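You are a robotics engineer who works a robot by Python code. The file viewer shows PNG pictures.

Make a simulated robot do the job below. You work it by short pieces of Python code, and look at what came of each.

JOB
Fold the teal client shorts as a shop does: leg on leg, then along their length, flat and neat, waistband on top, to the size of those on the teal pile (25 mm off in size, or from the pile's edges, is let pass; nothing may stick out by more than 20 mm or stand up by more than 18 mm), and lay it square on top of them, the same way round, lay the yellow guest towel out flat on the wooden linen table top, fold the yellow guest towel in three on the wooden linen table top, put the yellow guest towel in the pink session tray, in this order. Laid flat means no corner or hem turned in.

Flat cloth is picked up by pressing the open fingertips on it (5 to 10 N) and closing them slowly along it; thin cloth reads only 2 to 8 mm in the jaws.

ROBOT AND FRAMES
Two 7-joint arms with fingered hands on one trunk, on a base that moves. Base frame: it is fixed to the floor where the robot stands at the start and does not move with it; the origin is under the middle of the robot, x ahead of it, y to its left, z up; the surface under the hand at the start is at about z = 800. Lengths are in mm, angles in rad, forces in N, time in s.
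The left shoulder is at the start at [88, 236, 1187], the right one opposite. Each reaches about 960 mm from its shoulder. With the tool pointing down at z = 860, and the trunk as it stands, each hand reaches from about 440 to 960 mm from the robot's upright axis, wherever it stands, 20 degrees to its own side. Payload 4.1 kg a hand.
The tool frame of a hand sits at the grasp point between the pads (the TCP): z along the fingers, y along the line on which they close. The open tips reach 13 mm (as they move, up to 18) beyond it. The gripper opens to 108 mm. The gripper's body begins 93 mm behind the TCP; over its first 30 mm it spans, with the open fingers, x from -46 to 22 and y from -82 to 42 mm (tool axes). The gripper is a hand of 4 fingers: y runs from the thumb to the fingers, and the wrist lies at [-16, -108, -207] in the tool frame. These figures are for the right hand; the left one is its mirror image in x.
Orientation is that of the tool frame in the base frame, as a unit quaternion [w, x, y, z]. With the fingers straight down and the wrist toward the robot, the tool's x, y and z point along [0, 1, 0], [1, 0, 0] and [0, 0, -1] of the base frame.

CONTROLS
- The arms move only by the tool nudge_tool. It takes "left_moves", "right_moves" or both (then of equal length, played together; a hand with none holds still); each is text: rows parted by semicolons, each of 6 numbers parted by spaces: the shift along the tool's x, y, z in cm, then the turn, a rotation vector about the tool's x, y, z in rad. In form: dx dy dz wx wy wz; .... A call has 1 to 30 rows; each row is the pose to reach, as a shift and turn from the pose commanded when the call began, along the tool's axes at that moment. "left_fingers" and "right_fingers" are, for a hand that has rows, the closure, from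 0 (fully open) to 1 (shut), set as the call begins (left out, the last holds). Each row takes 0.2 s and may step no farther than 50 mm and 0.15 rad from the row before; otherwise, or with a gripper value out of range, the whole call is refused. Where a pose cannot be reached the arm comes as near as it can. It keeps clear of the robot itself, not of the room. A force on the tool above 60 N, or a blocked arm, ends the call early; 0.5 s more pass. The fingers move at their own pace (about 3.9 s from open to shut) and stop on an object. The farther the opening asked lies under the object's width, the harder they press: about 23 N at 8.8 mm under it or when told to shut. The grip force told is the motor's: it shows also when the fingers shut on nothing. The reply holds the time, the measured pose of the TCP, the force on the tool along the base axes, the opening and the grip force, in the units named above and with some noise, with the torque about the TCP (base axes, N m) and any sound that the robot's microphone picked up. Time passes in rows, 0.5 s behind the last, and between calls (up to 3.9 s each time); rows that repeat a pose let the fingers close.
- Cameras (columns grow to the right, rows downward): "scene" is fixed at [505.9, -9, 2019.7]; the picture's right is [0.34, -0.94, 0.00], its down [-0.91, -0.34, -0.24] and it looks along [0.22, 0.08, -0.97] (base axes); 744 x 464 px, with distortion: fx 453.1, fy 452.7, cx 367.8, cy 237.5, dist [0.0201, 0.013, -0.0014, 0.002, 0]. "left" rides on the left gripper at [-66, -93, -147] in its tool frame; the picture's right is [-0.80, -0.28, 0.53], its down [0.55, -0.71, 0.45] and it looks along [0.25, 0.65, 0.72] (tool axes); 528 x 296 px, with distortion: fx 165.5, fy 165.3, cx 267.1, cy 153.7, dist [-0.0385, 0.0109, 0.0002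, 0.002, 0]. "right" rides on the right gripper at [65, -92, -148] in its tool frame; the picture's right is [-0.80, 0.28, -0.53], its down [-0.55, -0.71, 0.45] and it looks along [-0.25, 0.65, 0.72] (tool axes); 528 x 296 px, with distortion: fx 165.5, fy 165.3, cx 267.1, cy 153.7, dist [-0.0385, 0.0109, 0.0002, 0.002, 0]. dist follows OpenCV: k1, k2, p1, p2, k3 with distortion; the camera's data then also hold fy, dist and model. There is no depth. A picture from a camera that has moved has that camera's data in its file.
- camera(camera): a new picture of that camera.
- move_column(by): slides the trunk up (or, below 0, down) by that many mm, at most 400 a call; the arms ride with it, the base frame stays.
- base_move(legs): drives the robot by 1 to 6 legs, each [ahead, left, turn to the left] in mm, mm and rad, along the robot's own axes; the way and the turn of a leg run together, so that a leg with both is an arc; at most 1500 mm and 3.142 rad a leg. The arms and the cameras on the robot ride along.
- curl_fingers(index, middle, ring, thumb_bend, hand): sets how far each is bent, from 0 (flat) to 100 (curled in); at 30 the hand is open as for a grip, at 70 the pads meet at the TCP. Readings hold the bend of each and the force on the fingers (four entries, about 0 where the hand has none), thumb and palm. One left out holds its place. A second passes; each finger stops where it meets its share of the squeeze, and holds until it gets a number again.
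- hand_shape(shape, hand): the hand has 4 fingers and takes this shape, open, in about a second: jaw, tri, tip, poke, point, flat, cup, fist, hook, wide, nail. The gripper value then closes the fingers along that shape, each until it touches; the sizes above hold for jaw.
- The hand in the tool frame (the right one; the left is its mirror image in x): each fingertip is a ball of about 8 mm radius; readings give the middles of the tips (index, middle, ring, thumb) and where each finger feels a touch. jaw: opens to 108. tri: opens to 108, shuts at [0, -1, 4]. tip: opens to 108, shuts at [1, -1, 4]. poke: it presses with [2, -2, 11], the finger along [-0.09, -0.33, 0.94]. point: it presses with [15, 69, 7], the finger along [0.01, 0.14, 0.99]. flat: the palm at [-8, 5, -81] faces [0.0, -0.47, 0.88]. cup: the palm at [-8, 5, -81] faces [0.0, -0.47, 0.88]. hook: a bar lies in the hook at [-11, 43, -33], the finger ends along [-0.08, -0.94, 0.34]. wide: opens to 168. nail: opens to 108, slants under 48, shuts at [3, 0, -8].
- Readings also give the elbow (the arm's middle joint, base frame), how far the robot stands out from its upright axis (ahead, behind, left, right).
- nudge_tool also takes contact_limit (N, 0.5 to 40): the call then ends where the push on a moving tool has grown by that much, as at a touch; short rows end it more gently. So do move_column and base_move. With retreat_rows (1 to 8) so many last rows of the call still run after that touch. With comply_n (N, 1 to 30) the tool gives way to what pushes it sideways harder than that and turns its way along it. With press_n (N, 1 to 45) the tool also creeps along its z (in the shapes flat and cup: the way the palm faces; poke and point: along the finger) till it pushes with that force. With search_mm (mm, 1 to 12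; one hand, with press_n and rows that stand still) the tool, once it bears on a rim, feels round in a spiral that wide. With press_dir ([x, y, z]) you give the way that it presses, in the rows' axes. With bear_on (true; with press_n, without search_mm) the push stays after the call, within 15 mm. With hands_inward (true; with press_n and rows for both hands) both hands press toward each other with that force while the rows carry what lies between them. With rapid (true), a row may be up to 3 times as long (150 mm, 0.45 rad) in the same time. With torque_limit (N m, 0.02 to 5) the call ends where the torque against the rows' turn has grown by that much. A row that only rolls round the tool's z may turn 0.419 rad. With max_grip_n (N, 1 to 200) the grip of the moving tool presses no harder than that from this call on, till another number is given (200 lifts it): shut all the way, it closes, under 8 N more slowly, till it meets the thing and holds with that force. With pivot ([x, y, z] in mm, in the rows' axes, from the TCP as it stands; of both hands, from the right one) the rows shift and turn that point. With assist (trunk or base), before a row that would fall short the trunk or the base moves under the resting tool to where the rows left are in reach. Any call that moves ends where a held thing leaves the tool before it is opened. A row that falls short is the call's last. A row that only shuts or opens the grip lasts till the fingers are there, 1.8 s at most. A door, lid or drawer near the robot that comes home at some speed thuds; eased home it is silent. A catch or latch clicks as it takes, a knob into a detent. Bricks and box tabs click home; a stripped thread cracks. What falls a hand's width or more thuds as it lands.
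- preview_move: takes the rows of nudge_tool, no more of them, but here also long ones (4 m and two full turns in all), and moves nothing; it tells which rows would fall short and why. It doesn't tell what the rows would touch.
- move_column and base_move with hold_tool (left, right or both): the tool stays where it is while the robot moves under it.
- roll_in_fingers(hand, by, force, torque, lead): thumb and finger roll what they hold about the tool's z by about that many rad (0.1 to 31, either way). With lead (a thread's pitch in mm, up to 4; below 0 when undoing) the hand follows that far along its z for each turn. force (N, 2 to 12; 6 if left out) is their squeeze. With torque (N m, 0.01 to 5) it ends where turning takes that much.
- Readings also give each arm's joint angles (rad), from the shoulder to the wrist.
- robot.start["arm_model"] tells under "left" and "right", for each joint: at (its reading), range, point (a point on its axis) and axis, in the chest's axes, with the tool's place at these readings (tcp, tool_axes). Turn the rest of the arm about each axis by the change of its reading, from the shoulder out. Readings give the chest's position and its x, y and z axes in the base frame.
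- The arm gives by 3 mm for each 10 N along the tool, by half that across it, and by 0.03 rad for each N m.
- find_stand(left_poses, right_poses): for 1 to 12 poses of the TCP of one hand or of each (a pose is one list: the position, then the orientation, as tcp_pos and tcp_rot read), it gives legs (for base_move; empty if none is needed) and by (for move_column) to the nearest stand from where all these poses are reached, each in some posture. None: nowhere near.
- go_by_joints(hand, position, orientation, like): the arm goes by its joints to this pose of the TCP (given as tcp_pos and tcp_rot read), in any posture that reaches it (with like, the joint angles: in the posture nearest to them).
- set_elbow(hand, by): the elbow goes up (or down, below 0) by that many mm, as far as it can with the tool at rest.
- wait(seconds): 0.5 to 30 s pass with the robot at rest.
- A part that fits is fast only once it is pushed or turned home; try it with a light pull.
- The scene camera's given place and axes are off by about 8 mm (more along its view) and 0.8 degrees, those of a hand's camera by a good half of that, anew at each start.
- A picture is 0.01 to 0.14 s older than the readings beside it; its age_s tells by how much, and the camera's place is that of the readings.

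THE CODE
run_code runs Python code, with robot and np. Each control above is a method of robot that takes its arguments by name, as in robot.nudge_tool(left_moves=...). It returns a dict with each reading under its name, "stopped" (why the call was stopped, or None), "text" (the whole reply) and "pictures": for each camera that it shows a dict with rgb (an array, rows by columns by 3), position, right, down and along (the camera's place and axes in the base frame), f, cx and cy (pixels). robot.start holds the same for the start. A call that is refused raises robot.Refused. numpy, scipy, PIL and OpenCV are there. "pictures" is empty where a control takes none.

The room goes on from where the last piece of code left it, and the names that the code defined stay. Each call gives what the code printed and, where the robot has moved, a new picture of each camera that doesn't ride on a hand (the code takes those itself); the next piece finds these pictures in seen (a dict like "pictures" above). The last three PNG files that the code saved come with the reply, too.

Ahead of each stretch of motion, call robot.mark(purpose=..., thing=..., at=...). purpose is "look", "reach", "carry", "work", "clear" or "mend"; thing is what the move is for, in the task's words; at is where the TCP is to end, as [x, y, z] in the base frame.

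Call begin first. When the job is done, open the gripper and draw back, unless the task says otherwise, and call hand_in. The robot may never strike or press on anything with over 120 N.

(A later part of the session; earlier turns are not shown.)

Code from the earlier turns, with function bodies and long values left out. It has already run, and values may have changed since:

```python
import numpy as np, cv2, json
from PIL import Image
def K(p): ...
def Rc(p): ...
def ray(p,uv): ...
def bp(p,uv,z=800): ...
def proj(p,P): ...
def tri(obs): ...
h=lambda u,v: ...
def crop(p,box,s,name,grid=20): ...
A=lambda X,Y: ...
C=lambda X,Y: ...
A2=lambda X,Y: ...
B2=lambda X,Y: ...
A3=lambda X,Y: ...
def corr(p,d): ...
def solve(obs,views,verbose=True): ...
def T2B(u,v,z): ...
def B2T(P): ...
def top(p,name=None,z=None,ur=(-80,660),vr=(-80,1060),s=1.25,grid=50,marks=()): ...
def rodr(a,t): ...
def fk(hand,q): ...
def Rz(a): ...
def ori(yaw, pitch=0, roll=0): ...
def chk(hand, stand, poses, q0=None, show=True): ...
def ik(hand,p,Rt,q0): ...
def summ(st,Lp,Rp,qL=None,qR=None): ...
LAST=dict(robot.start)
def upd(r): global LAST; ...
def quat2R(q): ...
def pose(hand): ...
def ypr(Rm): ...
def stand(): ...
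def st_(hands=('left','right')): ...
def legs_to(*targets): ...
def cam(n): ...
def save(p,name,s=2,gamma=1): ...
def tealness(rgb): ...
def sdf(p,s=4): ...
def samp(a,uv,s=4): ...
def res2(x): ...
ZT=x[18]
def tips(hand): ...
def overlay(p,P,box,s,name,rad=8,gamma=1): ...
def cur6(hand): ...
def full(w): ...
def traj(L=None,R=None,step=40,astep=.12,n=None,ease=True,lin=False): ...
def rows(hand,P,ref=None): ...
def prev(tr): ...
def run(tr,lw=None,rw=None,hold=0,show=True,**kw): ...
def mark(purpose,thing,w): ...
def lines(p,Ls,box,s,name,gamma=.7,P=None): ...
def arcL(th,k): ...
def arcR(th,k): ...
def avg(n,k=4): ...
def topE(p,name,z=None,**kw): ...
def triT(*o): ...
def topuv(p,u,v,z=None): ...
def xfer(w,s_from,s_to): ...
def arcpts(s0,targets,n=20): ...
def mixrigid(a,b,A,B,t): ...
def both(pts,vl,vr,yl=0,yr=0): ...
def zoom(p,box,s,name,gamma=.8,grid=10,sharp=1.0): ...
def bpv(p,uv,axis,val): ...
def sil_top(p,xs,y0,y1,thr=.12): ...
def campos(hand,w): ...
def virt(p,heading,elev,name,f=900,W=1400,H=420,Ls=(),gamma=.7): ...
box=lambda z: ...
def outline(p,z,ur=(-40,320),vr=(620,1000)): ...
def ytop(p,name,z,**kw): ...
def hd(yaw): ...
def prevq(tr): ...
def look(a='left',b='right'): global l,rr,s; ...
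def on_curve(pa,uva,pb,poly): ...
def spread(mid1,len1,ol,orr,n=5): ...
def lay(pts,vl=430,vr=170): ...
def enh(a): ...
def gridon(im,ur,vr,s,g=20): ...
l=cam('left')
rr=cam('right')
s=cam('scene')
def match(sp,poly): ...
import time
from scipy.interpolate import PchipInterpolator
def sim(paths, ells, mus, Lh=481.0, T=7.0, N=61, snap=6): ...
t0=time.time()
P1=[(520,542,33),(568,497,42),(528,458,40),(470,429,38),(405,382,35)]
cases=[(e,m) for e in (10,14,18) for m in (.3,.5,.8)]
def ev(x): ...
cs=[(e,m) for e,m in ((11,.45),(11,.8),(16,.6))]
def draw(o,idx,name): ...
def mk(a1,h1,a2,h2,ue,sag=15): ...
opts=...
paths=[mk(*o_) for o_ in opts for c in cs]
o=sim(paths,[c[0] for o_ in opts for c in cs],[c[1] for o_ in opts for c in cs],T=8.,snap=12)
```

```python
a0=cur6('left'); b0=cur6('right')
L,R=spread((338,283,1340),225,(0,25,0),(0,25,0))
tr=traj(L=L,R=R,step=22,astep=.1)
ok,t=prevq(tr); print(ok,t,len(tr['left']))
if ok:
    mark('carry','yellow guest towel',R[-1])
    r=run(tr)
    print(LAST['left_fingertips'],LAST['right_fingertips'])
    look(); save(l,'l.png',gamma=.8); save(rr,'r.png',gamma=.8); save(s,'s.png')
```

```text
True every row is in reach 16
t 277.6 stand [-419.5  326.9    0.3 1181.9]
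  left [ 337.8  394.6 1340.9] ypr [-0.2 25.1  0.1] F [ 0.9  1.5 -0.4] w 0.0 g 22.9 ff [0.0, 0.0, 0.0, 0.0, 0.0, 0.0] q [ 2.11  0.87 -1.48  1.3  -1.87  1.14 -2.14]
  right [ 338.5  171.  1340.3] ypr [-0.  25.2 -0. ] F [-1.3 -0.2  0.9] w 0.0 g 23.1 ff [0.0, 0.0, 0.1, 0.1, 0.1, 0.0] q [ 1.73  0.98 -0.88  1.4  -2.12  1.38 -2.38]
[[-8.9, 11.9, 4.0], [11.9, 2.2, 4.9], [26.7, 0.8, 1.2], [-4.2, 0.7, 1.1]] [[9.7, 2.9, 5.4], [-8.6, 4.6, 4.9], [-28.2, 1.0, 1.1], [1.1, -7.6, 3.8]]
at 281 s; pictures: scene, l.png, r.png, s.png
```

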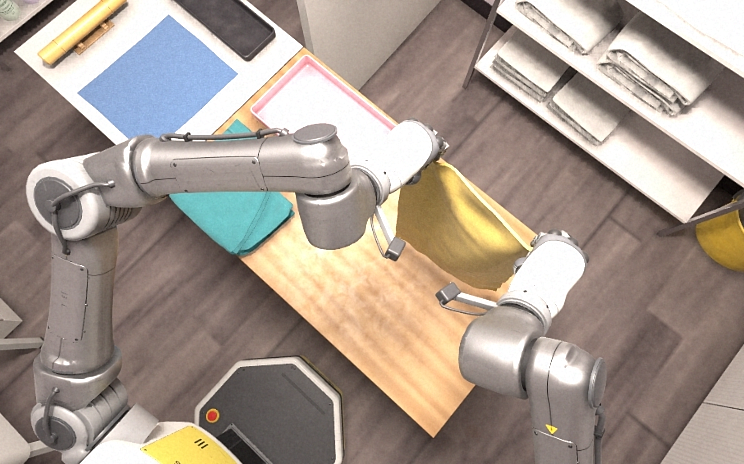

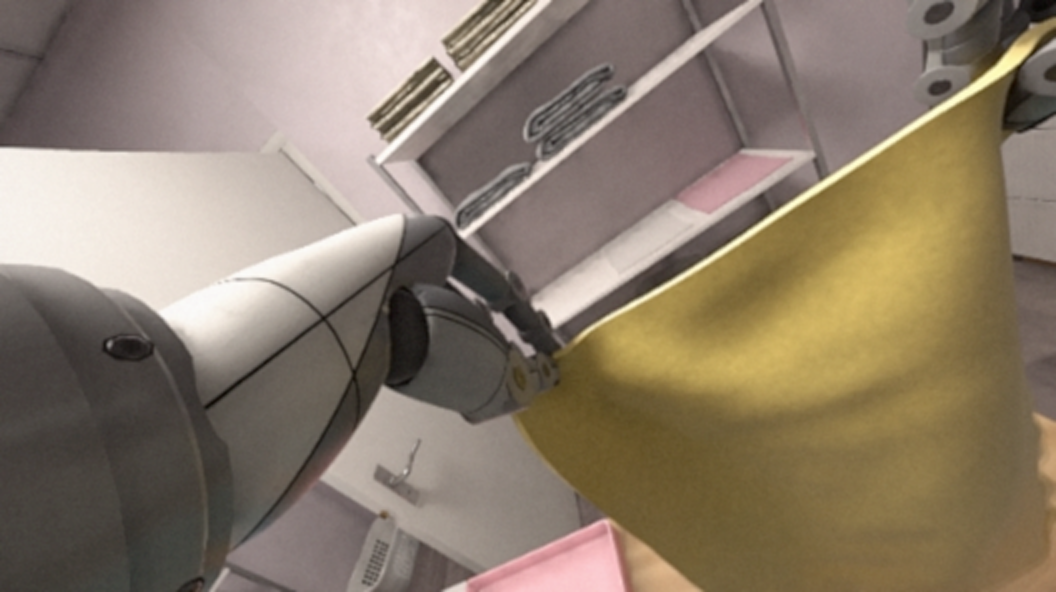

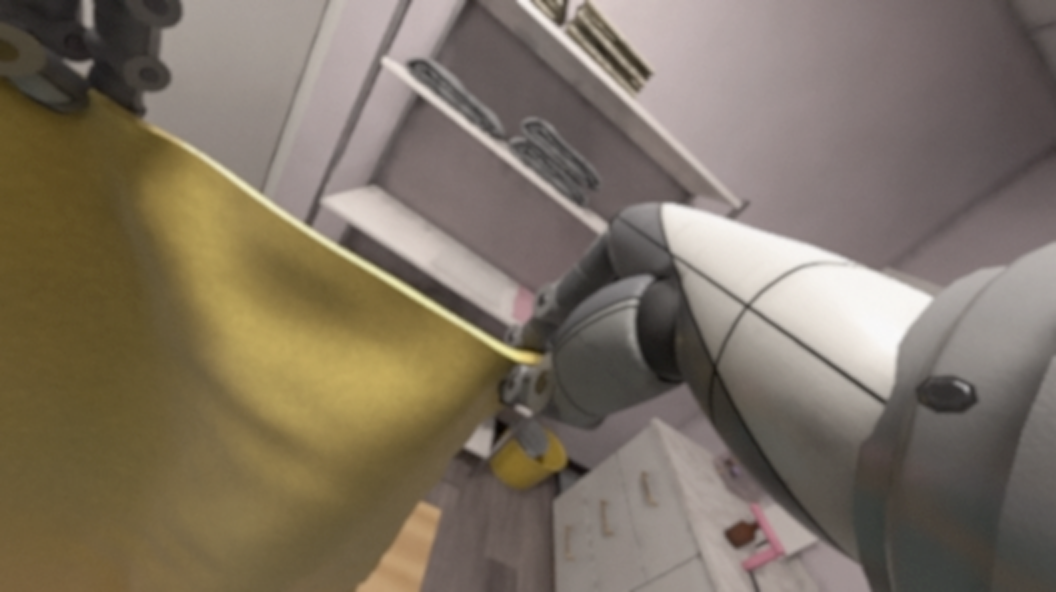

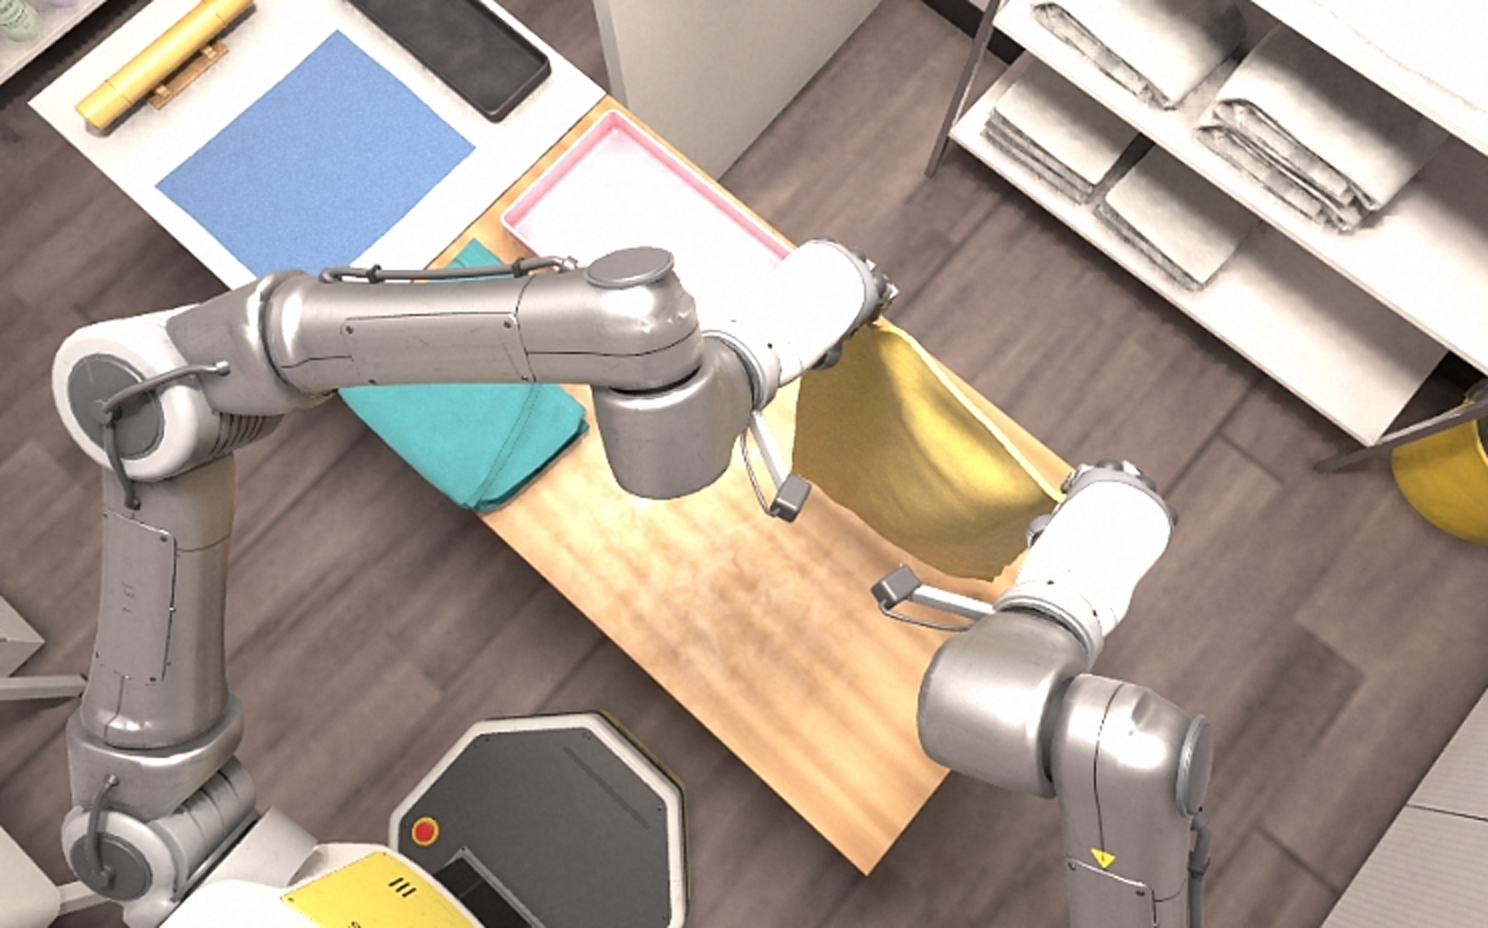

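```python
look()
zoom(s,(380,150,550,310),6,'zs.png')
zoom(rr,(0,0,130,100),8,'zr.png',gamma=.7); zoom(l,(420,0,528,100),8,'zl.png',gamma=.7)
print('Ltips in R',proj(rr,tips('left')).round(1)); print('Rtips in L',proj(l,tips('right')).round(1))
print(B2T(tips('left')).round(1),B2T(tips('right')).round(1))
for uv in [(797,475),(850,515),(900,548),(950,572),(993,582)]:
    print(uv,bpv(s,[h(*uv)],2,852)[0].round(0))
```

```text
Ltips in R [[ 57.   50.6]
 [  8.5  34.2]
 [-31.3  10. ]
 [ 30.8  46.3]]
Rtips in L [[479.   57.5]
 [504.3  39.6]
 [552.5  12.6]
 [510.   51.4]]
[[ 350.3  385.7 1342.3]
 [ 341.9  406.5 1337.4]
 [ 339.1  421.3 1340.2]
 [ 338.9  390.4 1340.2]] [[ 343.5  180.7 1336.6]
 [ 344.8  162.4 1337.8]
 [ 339.9  142.8 1339.7]
 [ 333.3  172.1 1333.6]]
(797, 475) [320. 392. 852.]
(850, 515) [325. 306. 852.]
(900, 548) [334. 230. 852.]
(950, 572) [353. 162. 852.]
(993, 582) [379. 114. 852.]
at 281 s; pictures: zs.png, zr.png, zl.png
```

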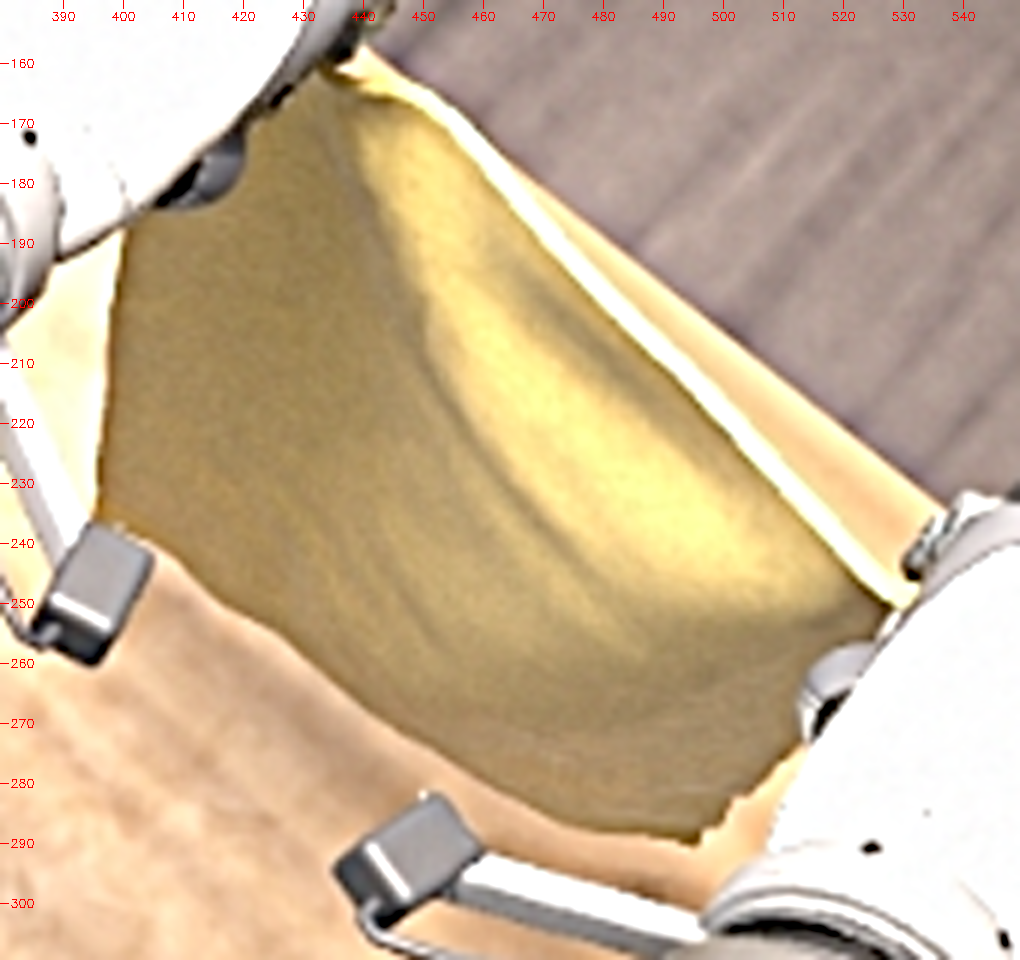

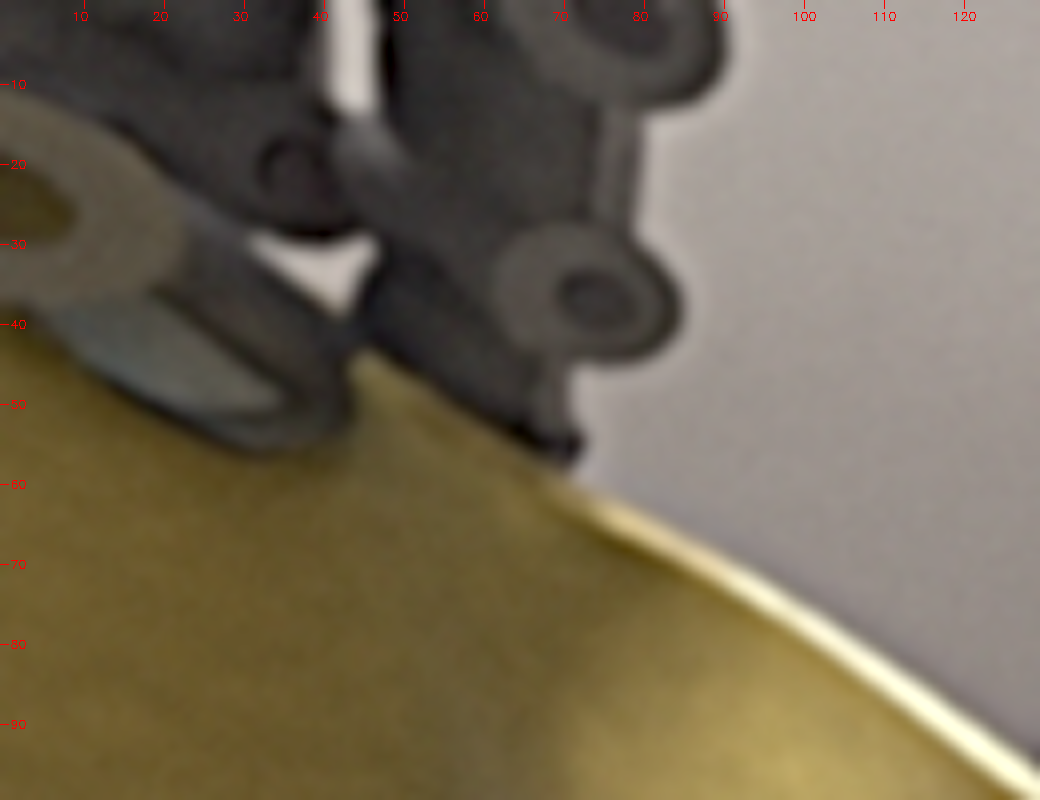

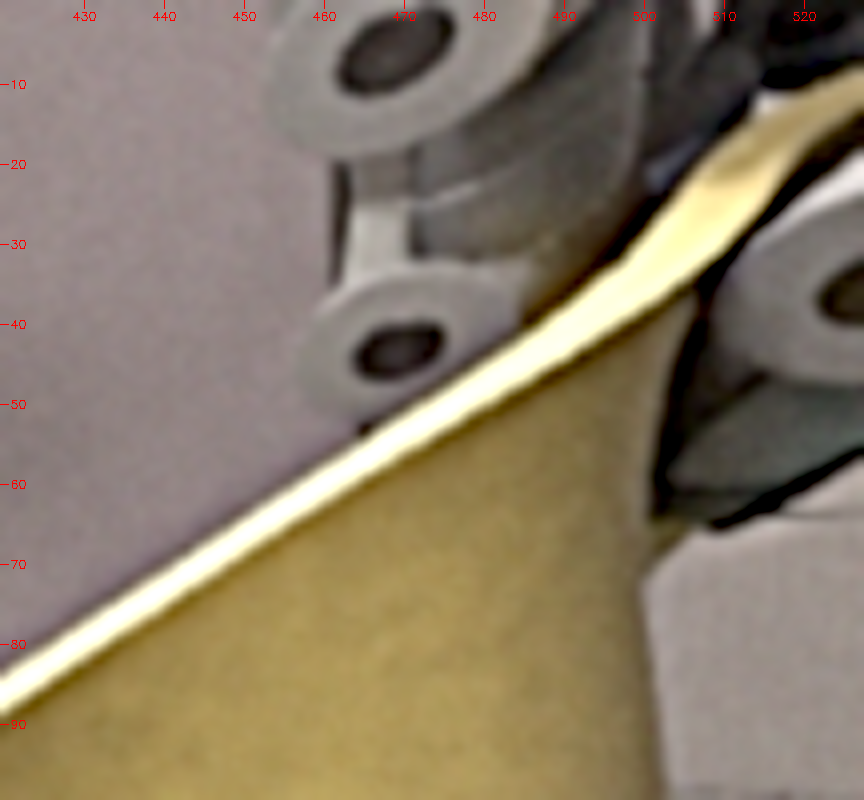

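```python
L=[(334,395.5,1336,0,20,0)];R=[(338,170,1320,0,20,0)]
tr=traj(L=L,R=R,n=5)
mark('work','yellow guest towel',(189,170,836))
r=run(tr)
print(LAST['left_fingertips'])
look(); zoom(s,(380,150,550,310),6,'zs.png'); save(rr,'r.png',gamma=.8)
top(s,'t.png',z=835,ur=(200,560),vr=(50,550),s=2)
```

```text
t 282.5 stand [-419.5  326.9    0.3 1181.9]
  left [ 333.5  395.5 1336.4] ypr [ 0.3 20.2  0.1] F [ 0.6  0.6 -1.5] w 0.0 g 22.5 ff [0.0, 0.1, 0.0, 0.0, 0.0, 0.0] q [ 2.1   0.85 -1.47  1.24 -1.79  1.19 -2.22]
  right [ 337.9  170.  1319.6] ypr [ 0.1 20.  -0.3] F [-1.  -0.2 -0.1] w 0.0 g 22.9 ff [0.0, 0.1, 0.1, 0.0, 0.0, 0.0] q [ 1.72  0.96 -0.89  1.35 -2.08  1.41 -2.42]
[[-9.4, 13.2, 3.9], [11.9, 2.2, 4.9], [26.7, 0.8, 1.2], [-3.1, 2.3, 0.5]]
at 284 s; pictures: scene, zs.png, r.png, t.png
```

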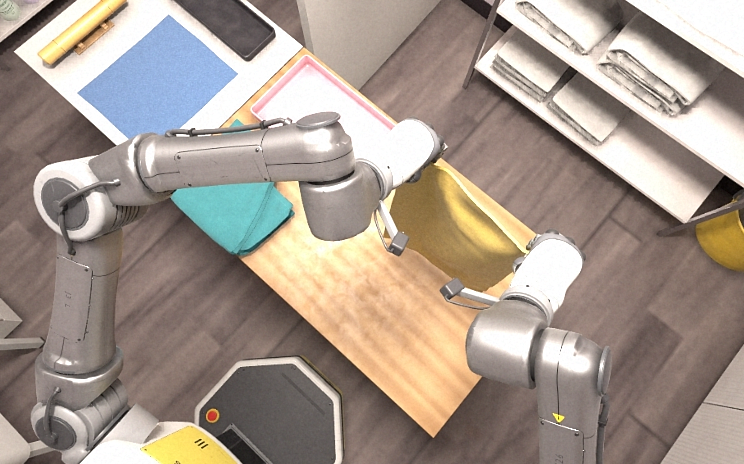

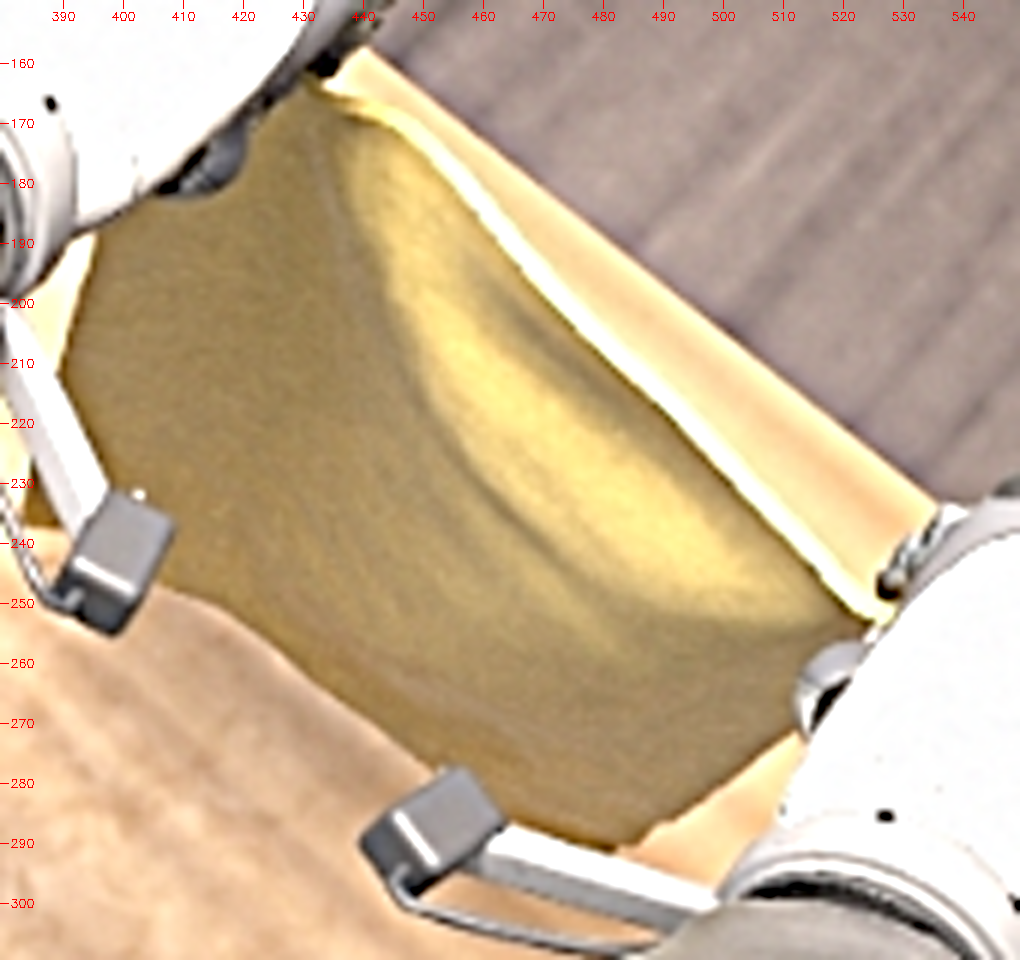

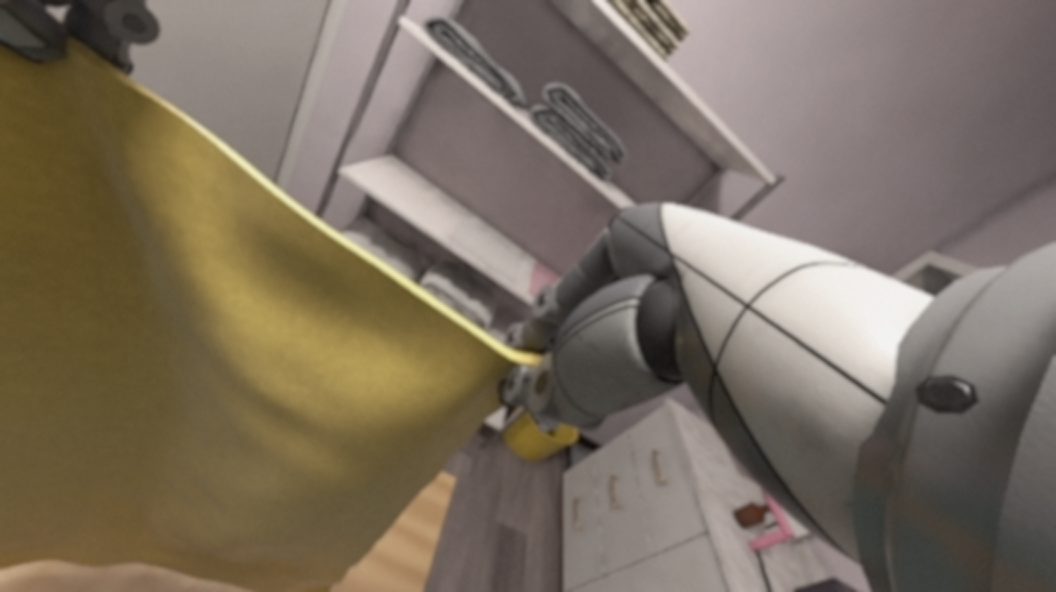

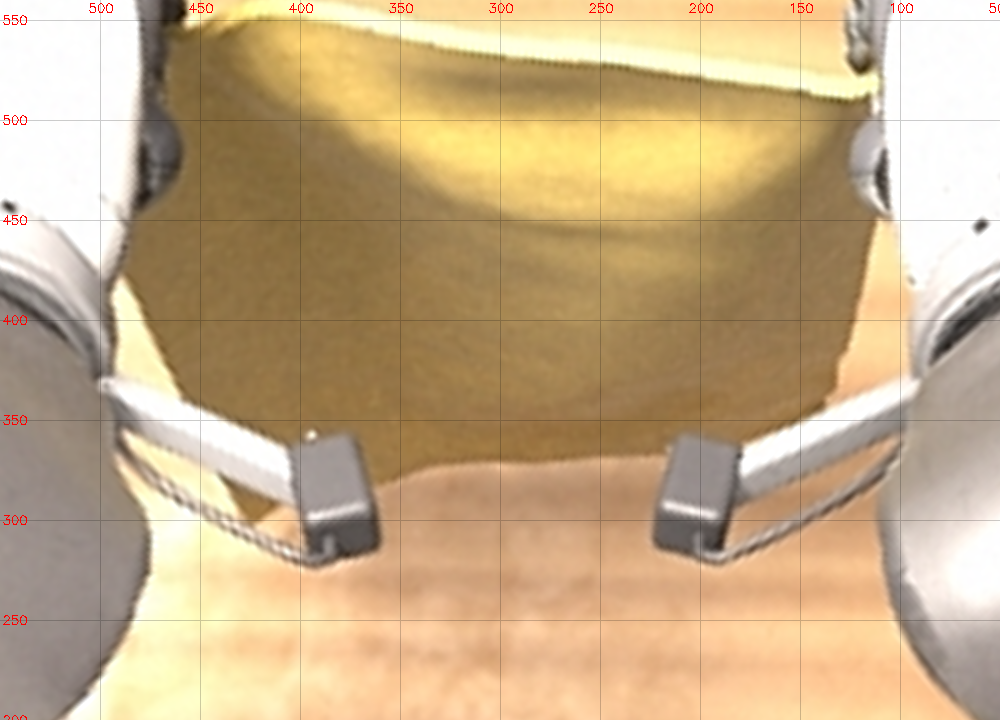

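```python
def pts2(P,U,dl=(-4,16),vl=398,vr=169):
    return [(U+a+dl[0],vl,807+hh+dl[1],0,p) for a,hh,p in P],[(U+a,vr,807+hh,0,p) for a,hh,p in P]
L,R=pts2([(-12,479,20),(-62,452,20),(-120,408,20),(-165,356,20)],330)
tr=traj(L=L,R=R,step=20); ok,t=prevq(tr); print(ok,t,len(tr['left']))
if ok:
    r=run(tr); print(LAST['left_fingertips'])
    look(); save(l,'l.png',gamma=.8); save(rr,'r.png',gamma=.8)
    top(s,'t.png',ur=(80,460),vr=(50,550),s=2.2)
```

```text
True every row is in reach 15
t 287.2 stand [-419.5  326.9    0.3 1183. ]
  left [ 160.6  399.1 1178.7] ypr [-0.1 19.8  0.2] F [ 2.8  1.5 -1.9] w 0.0 g 23.5 ff [0.0, 0.1, 0.0, 0.0, 0.0, 0.0] q [ 2.1   1.02 -1.54  2.07 -2.    1.33 -1.53]
  right [ 164.5  169.1 1163.6] ypr [ 0.1 19.7  0.1] F [-1.5 -0.2  0.5] w 0.0 g 23.1 ff [0.0, 0.1, 0.1, 0.0, 0.0, 0.0] q [ 1.49  1.19 -0.88  2.17 -2.13  1.56 -1.88]
[[-9.1, 11.9, 3.7], [11.9, 2.2, 4.9], [26.7, 0.8, 1.2], [-2.4, 0.7, 0.8]]
at 288 s; pictures: scene, l.png, r.png, t.png
```

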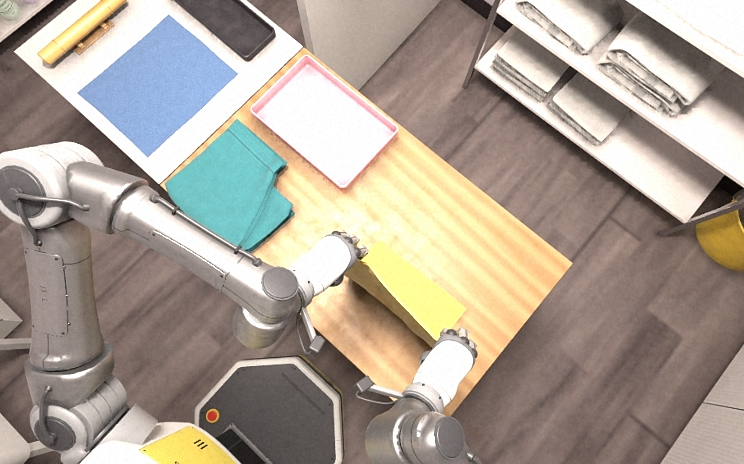

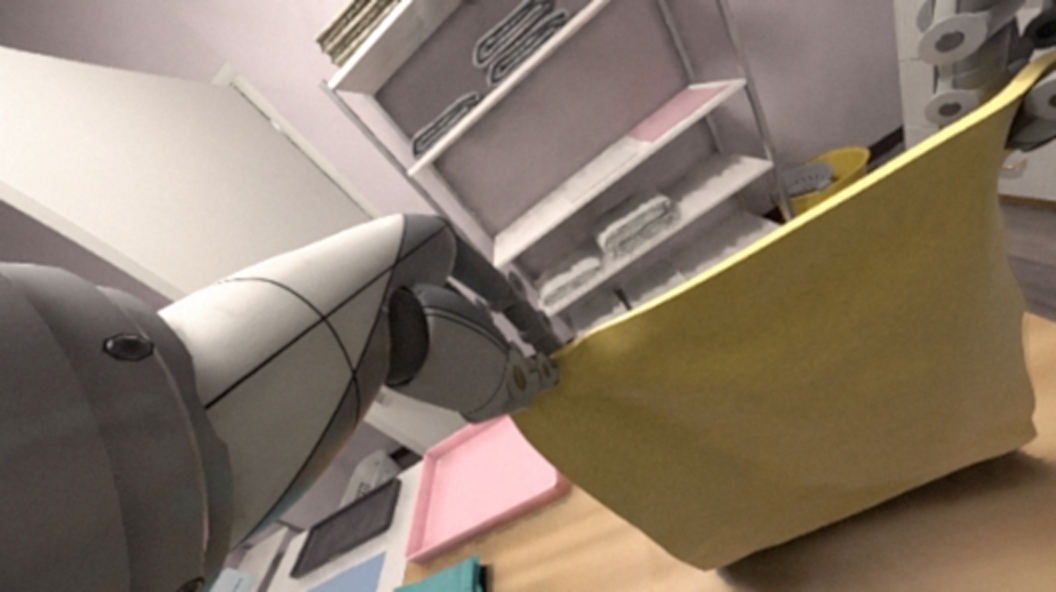

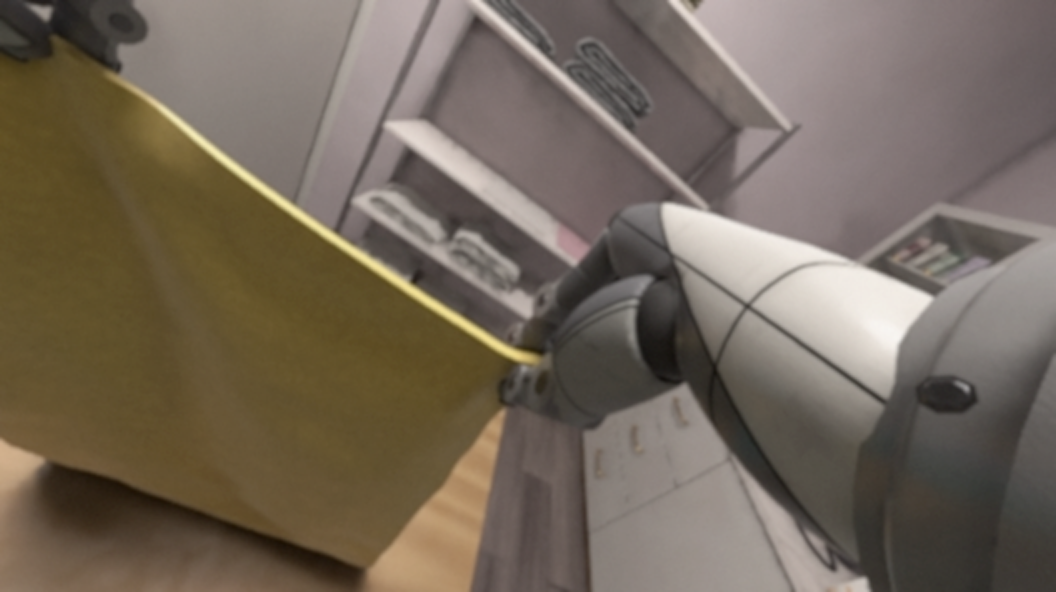

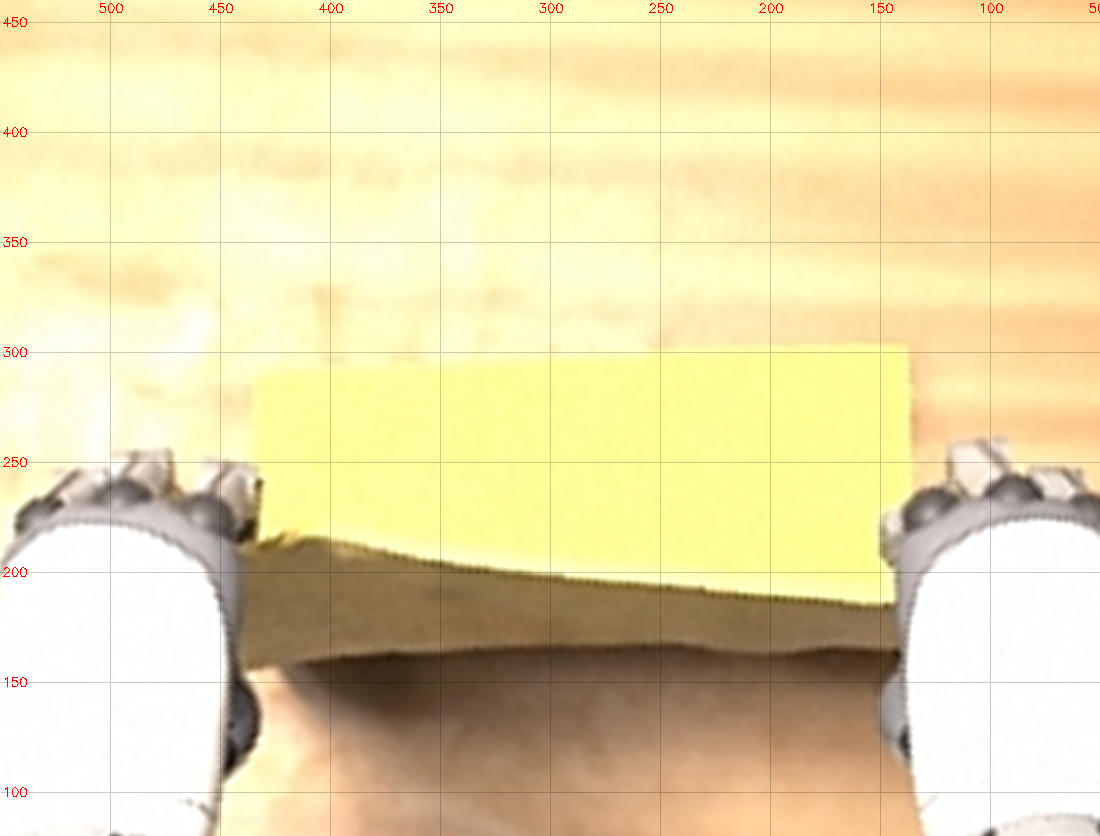

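```python
def pts3(P,U=294):
    L=[];R=[]
    for a,hh,p,du,dz in P:
        u=U+a; v=149+(u-165)*0.044
        R.append((u,v,807+hh,2.5,p)); L.append((u+du,v+228.5,807+hh+dz,2.5,p))
    return L,R
L,R=pts3([(-119,314,17,-14,19),(-57,253,12,-16,18),(10,186,10,-18,16)])
tr=traj(L=L,R=R,step=16); ok,t=prevq(tr); print(ok,t,len(tr['left']))
if ok:
    r=run(tr); print(LAST['left_fingertips'])
    look(); save(l,'l.png',gamma=.8); save(rr,'r.png',gamma=.8)
    top(s,'t.png',ur=(60,440),vr=(50,550),s=2.2)
```

```text
True every row is in reach 18
t 292.3 stand [-419.5  326.9    0.3 1182.8]
  left [ 287.1  382.2 1009.4] ypr [ 2.5 10.4 -0.1] F [1.8 1.6 0.1] w 0.0 g 23.3 ff [0.1, 0.1, 0.0, 0.0, 0.1, 0.1] q [ 1.79  0.77 -1.66  1.63 -2.12  1.09 -1.63]
  right [304.  155.5 993.2] ypr [ 2.6 10.1  0.2] F [-0.3 -0.   0.7] w 0.0 g 22.9 ff [0.1, 0.1, 0.0, 0.1, 0.0, 0.1] q [ 1.26  1.   -1.04  1.68 -2.26  1.16 -2.15]
[[-9.7, 12.8, 4.4], [11.9, 2.2, 4.9], [26.7, 0.8, 1.2], [-2.4, 0.7, 0.8]]
at 293 s; pictures: scene, l.png, r.png, t.png
```

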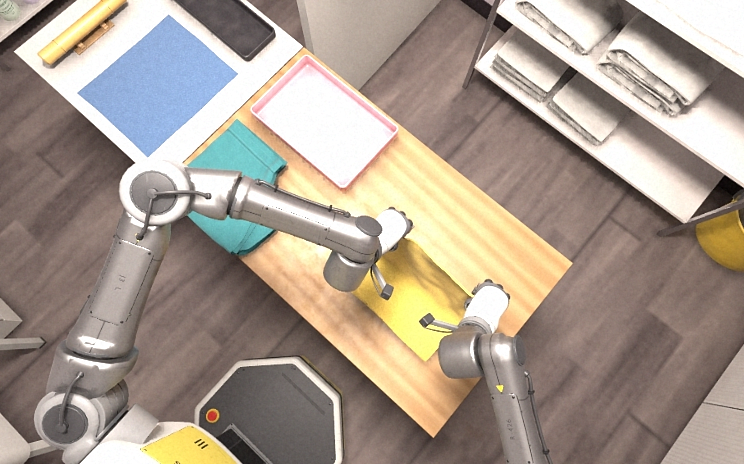

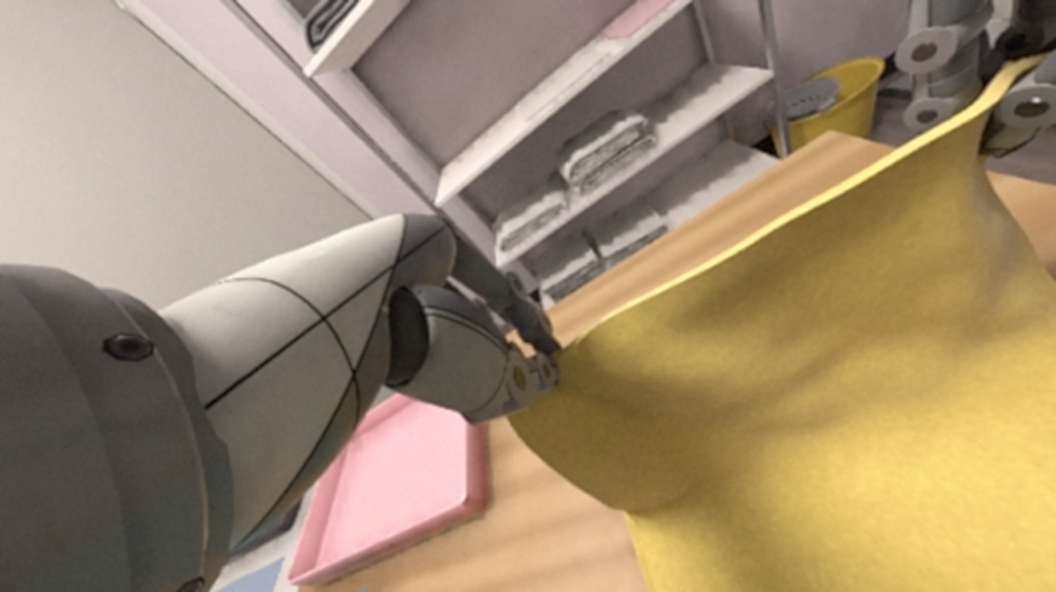

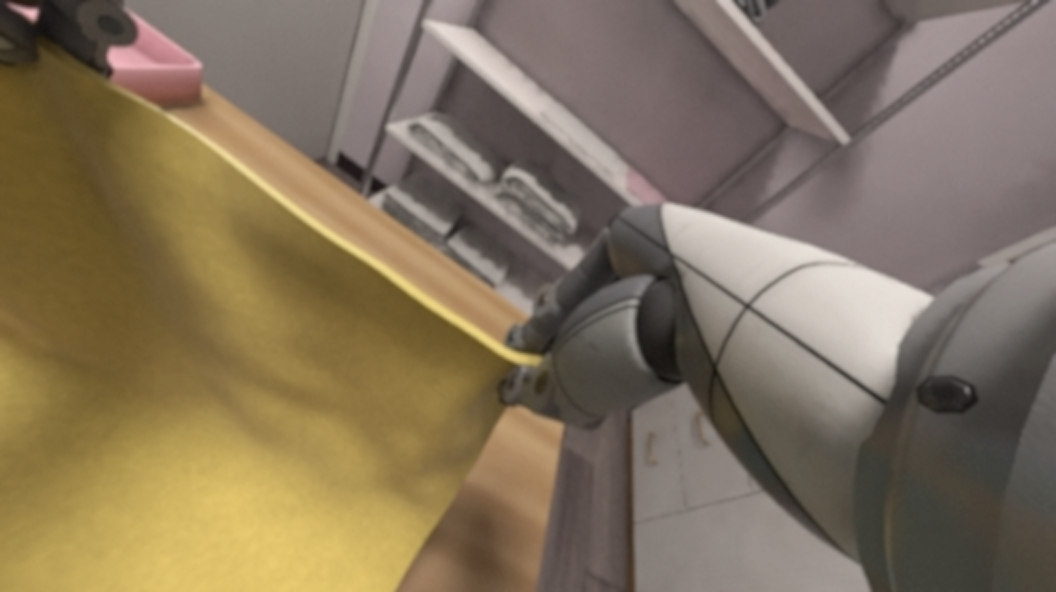

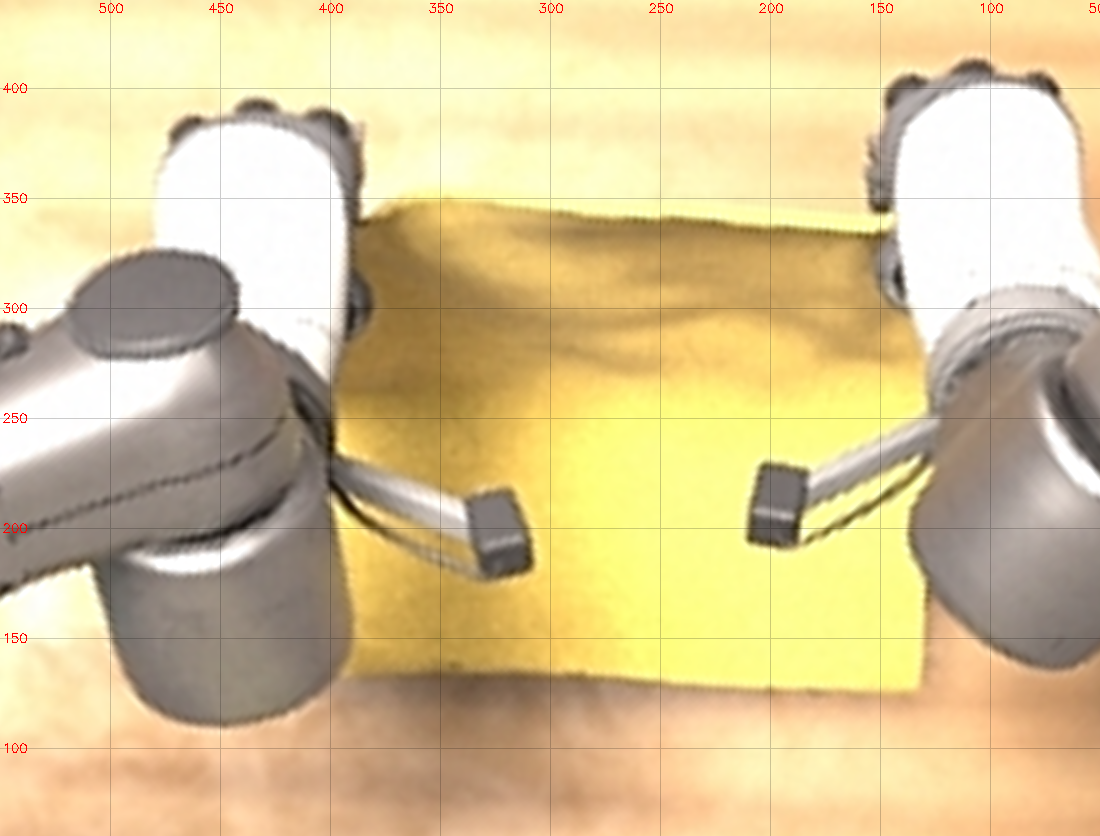

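```python
base=[(8,525,20),(-5,482,20),(-50,450,20),(-100,405,20),(-129,356,20),(-119,314,17),(-57,253,12),(10,186,10)]
cs2=[(11,.5),(11,.8),(11,1.1),(15,.8)]
ex=[None,(45,190),(30,215),(10,235),(-10,255),(-25,268),(-5,262)]
paths=[base+([] if e is None else [e+(10,)]) for e in ex for c in cs2]
o=sim(paths,[c[0] for e in ex for c in cs2],[c[1] for e in ex for c in cs2],T=8.,snap=4)
for i,e in enumerate(ex): print(e,[(ev(o[-1][i*4+j])['tip'],ev(o[-1][i*4+j])['f1']) for j in range(4)])
top(l,'tl.png',z=ZT+7,ur=(120,340),vr=(330,500),s=4,grid=20); top(rr,'tr.png',z=ZT+7,ur=(120,340),vr=(60,230),s=4,grid=20)
```

```text
None [(4, -156), (4, -156), (4, -157), (4, -156)]
(45, 190) [(5, -147), (5, -150), (5, -154), (5, -147)]
(30, 215) [(5, -140), (5, -145), (5, -147), (5, -140)]
(10, 235) [(5, -139), (5, -140), (5, -144), (5, -138)]
(-10, 255) [(5, -136), (5, -139), (5, -139), (6, -134)]
(-25, 268) [(6, -133), (6, -137), (6, -138), (6, -130)]
(-5, 262) [(6, -130), (6, -131), (6, -133), (6, -128)]
at 293 s; pictures: tl.png, tr.png
```

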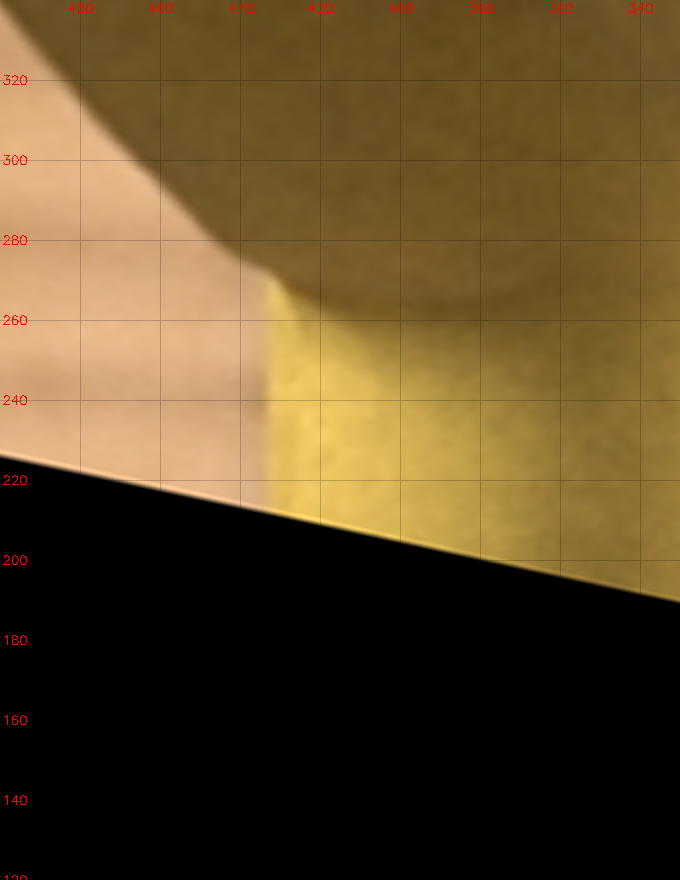

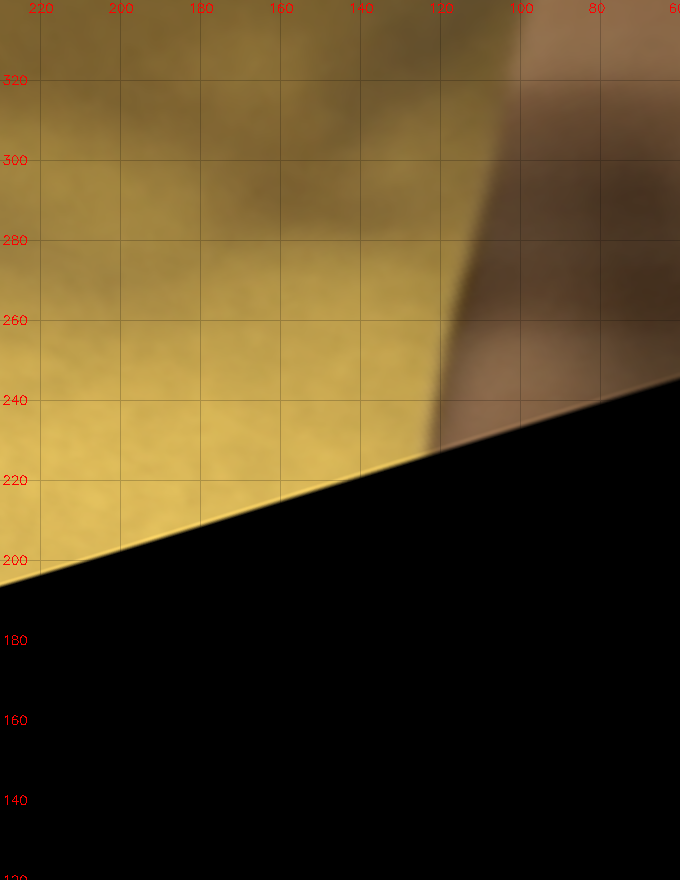

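```python
tr=traj(L=[(287,385,1009,2.5,10)],R=[(314,158,1021,2.5,10)],n=4)
r=run(tr); print(LAST['left_fingertips'])
look(); top(s,'t.png',ur=(60,440),vr=(50,550),s=2.2); save(rr,'r.png',gamma=.8)
```

```text
t 294.0 stand [-419.5  326.9    0.3 1182.8]
  left [ 287.1  385.  1009.5] ypr [2.4 9.7 0.1] F [ 2.1  0.9 -0.5] w 0.0 g 22.8 ff [0.0, 0.0, 0.0, 0.0, 0.0, 0.0] q [ 1.79  0.77 -1.66  1.62 -2.1   1.09 -1.65]
  right [ 313.7  158.1 1020.8] ypr [ 2.6 10.1  0.2] F [-1.9 -0.3 -1.2] w 0.0 g 22.9 ff [0.1, 0.0, 0.1, 0.0, 0.0, 0.0] q [ 1.3   1.   -1.03  1.64 -2.21  1.18 -2.19]
[[-9.7, 12.8, 4.4], [11.9, 2.2, 4.9], [26.7, 0.8, 1.2], [-2.4, 0.7, 0.8]]
at 294 s; pictures: scene, t.png, r.png
```

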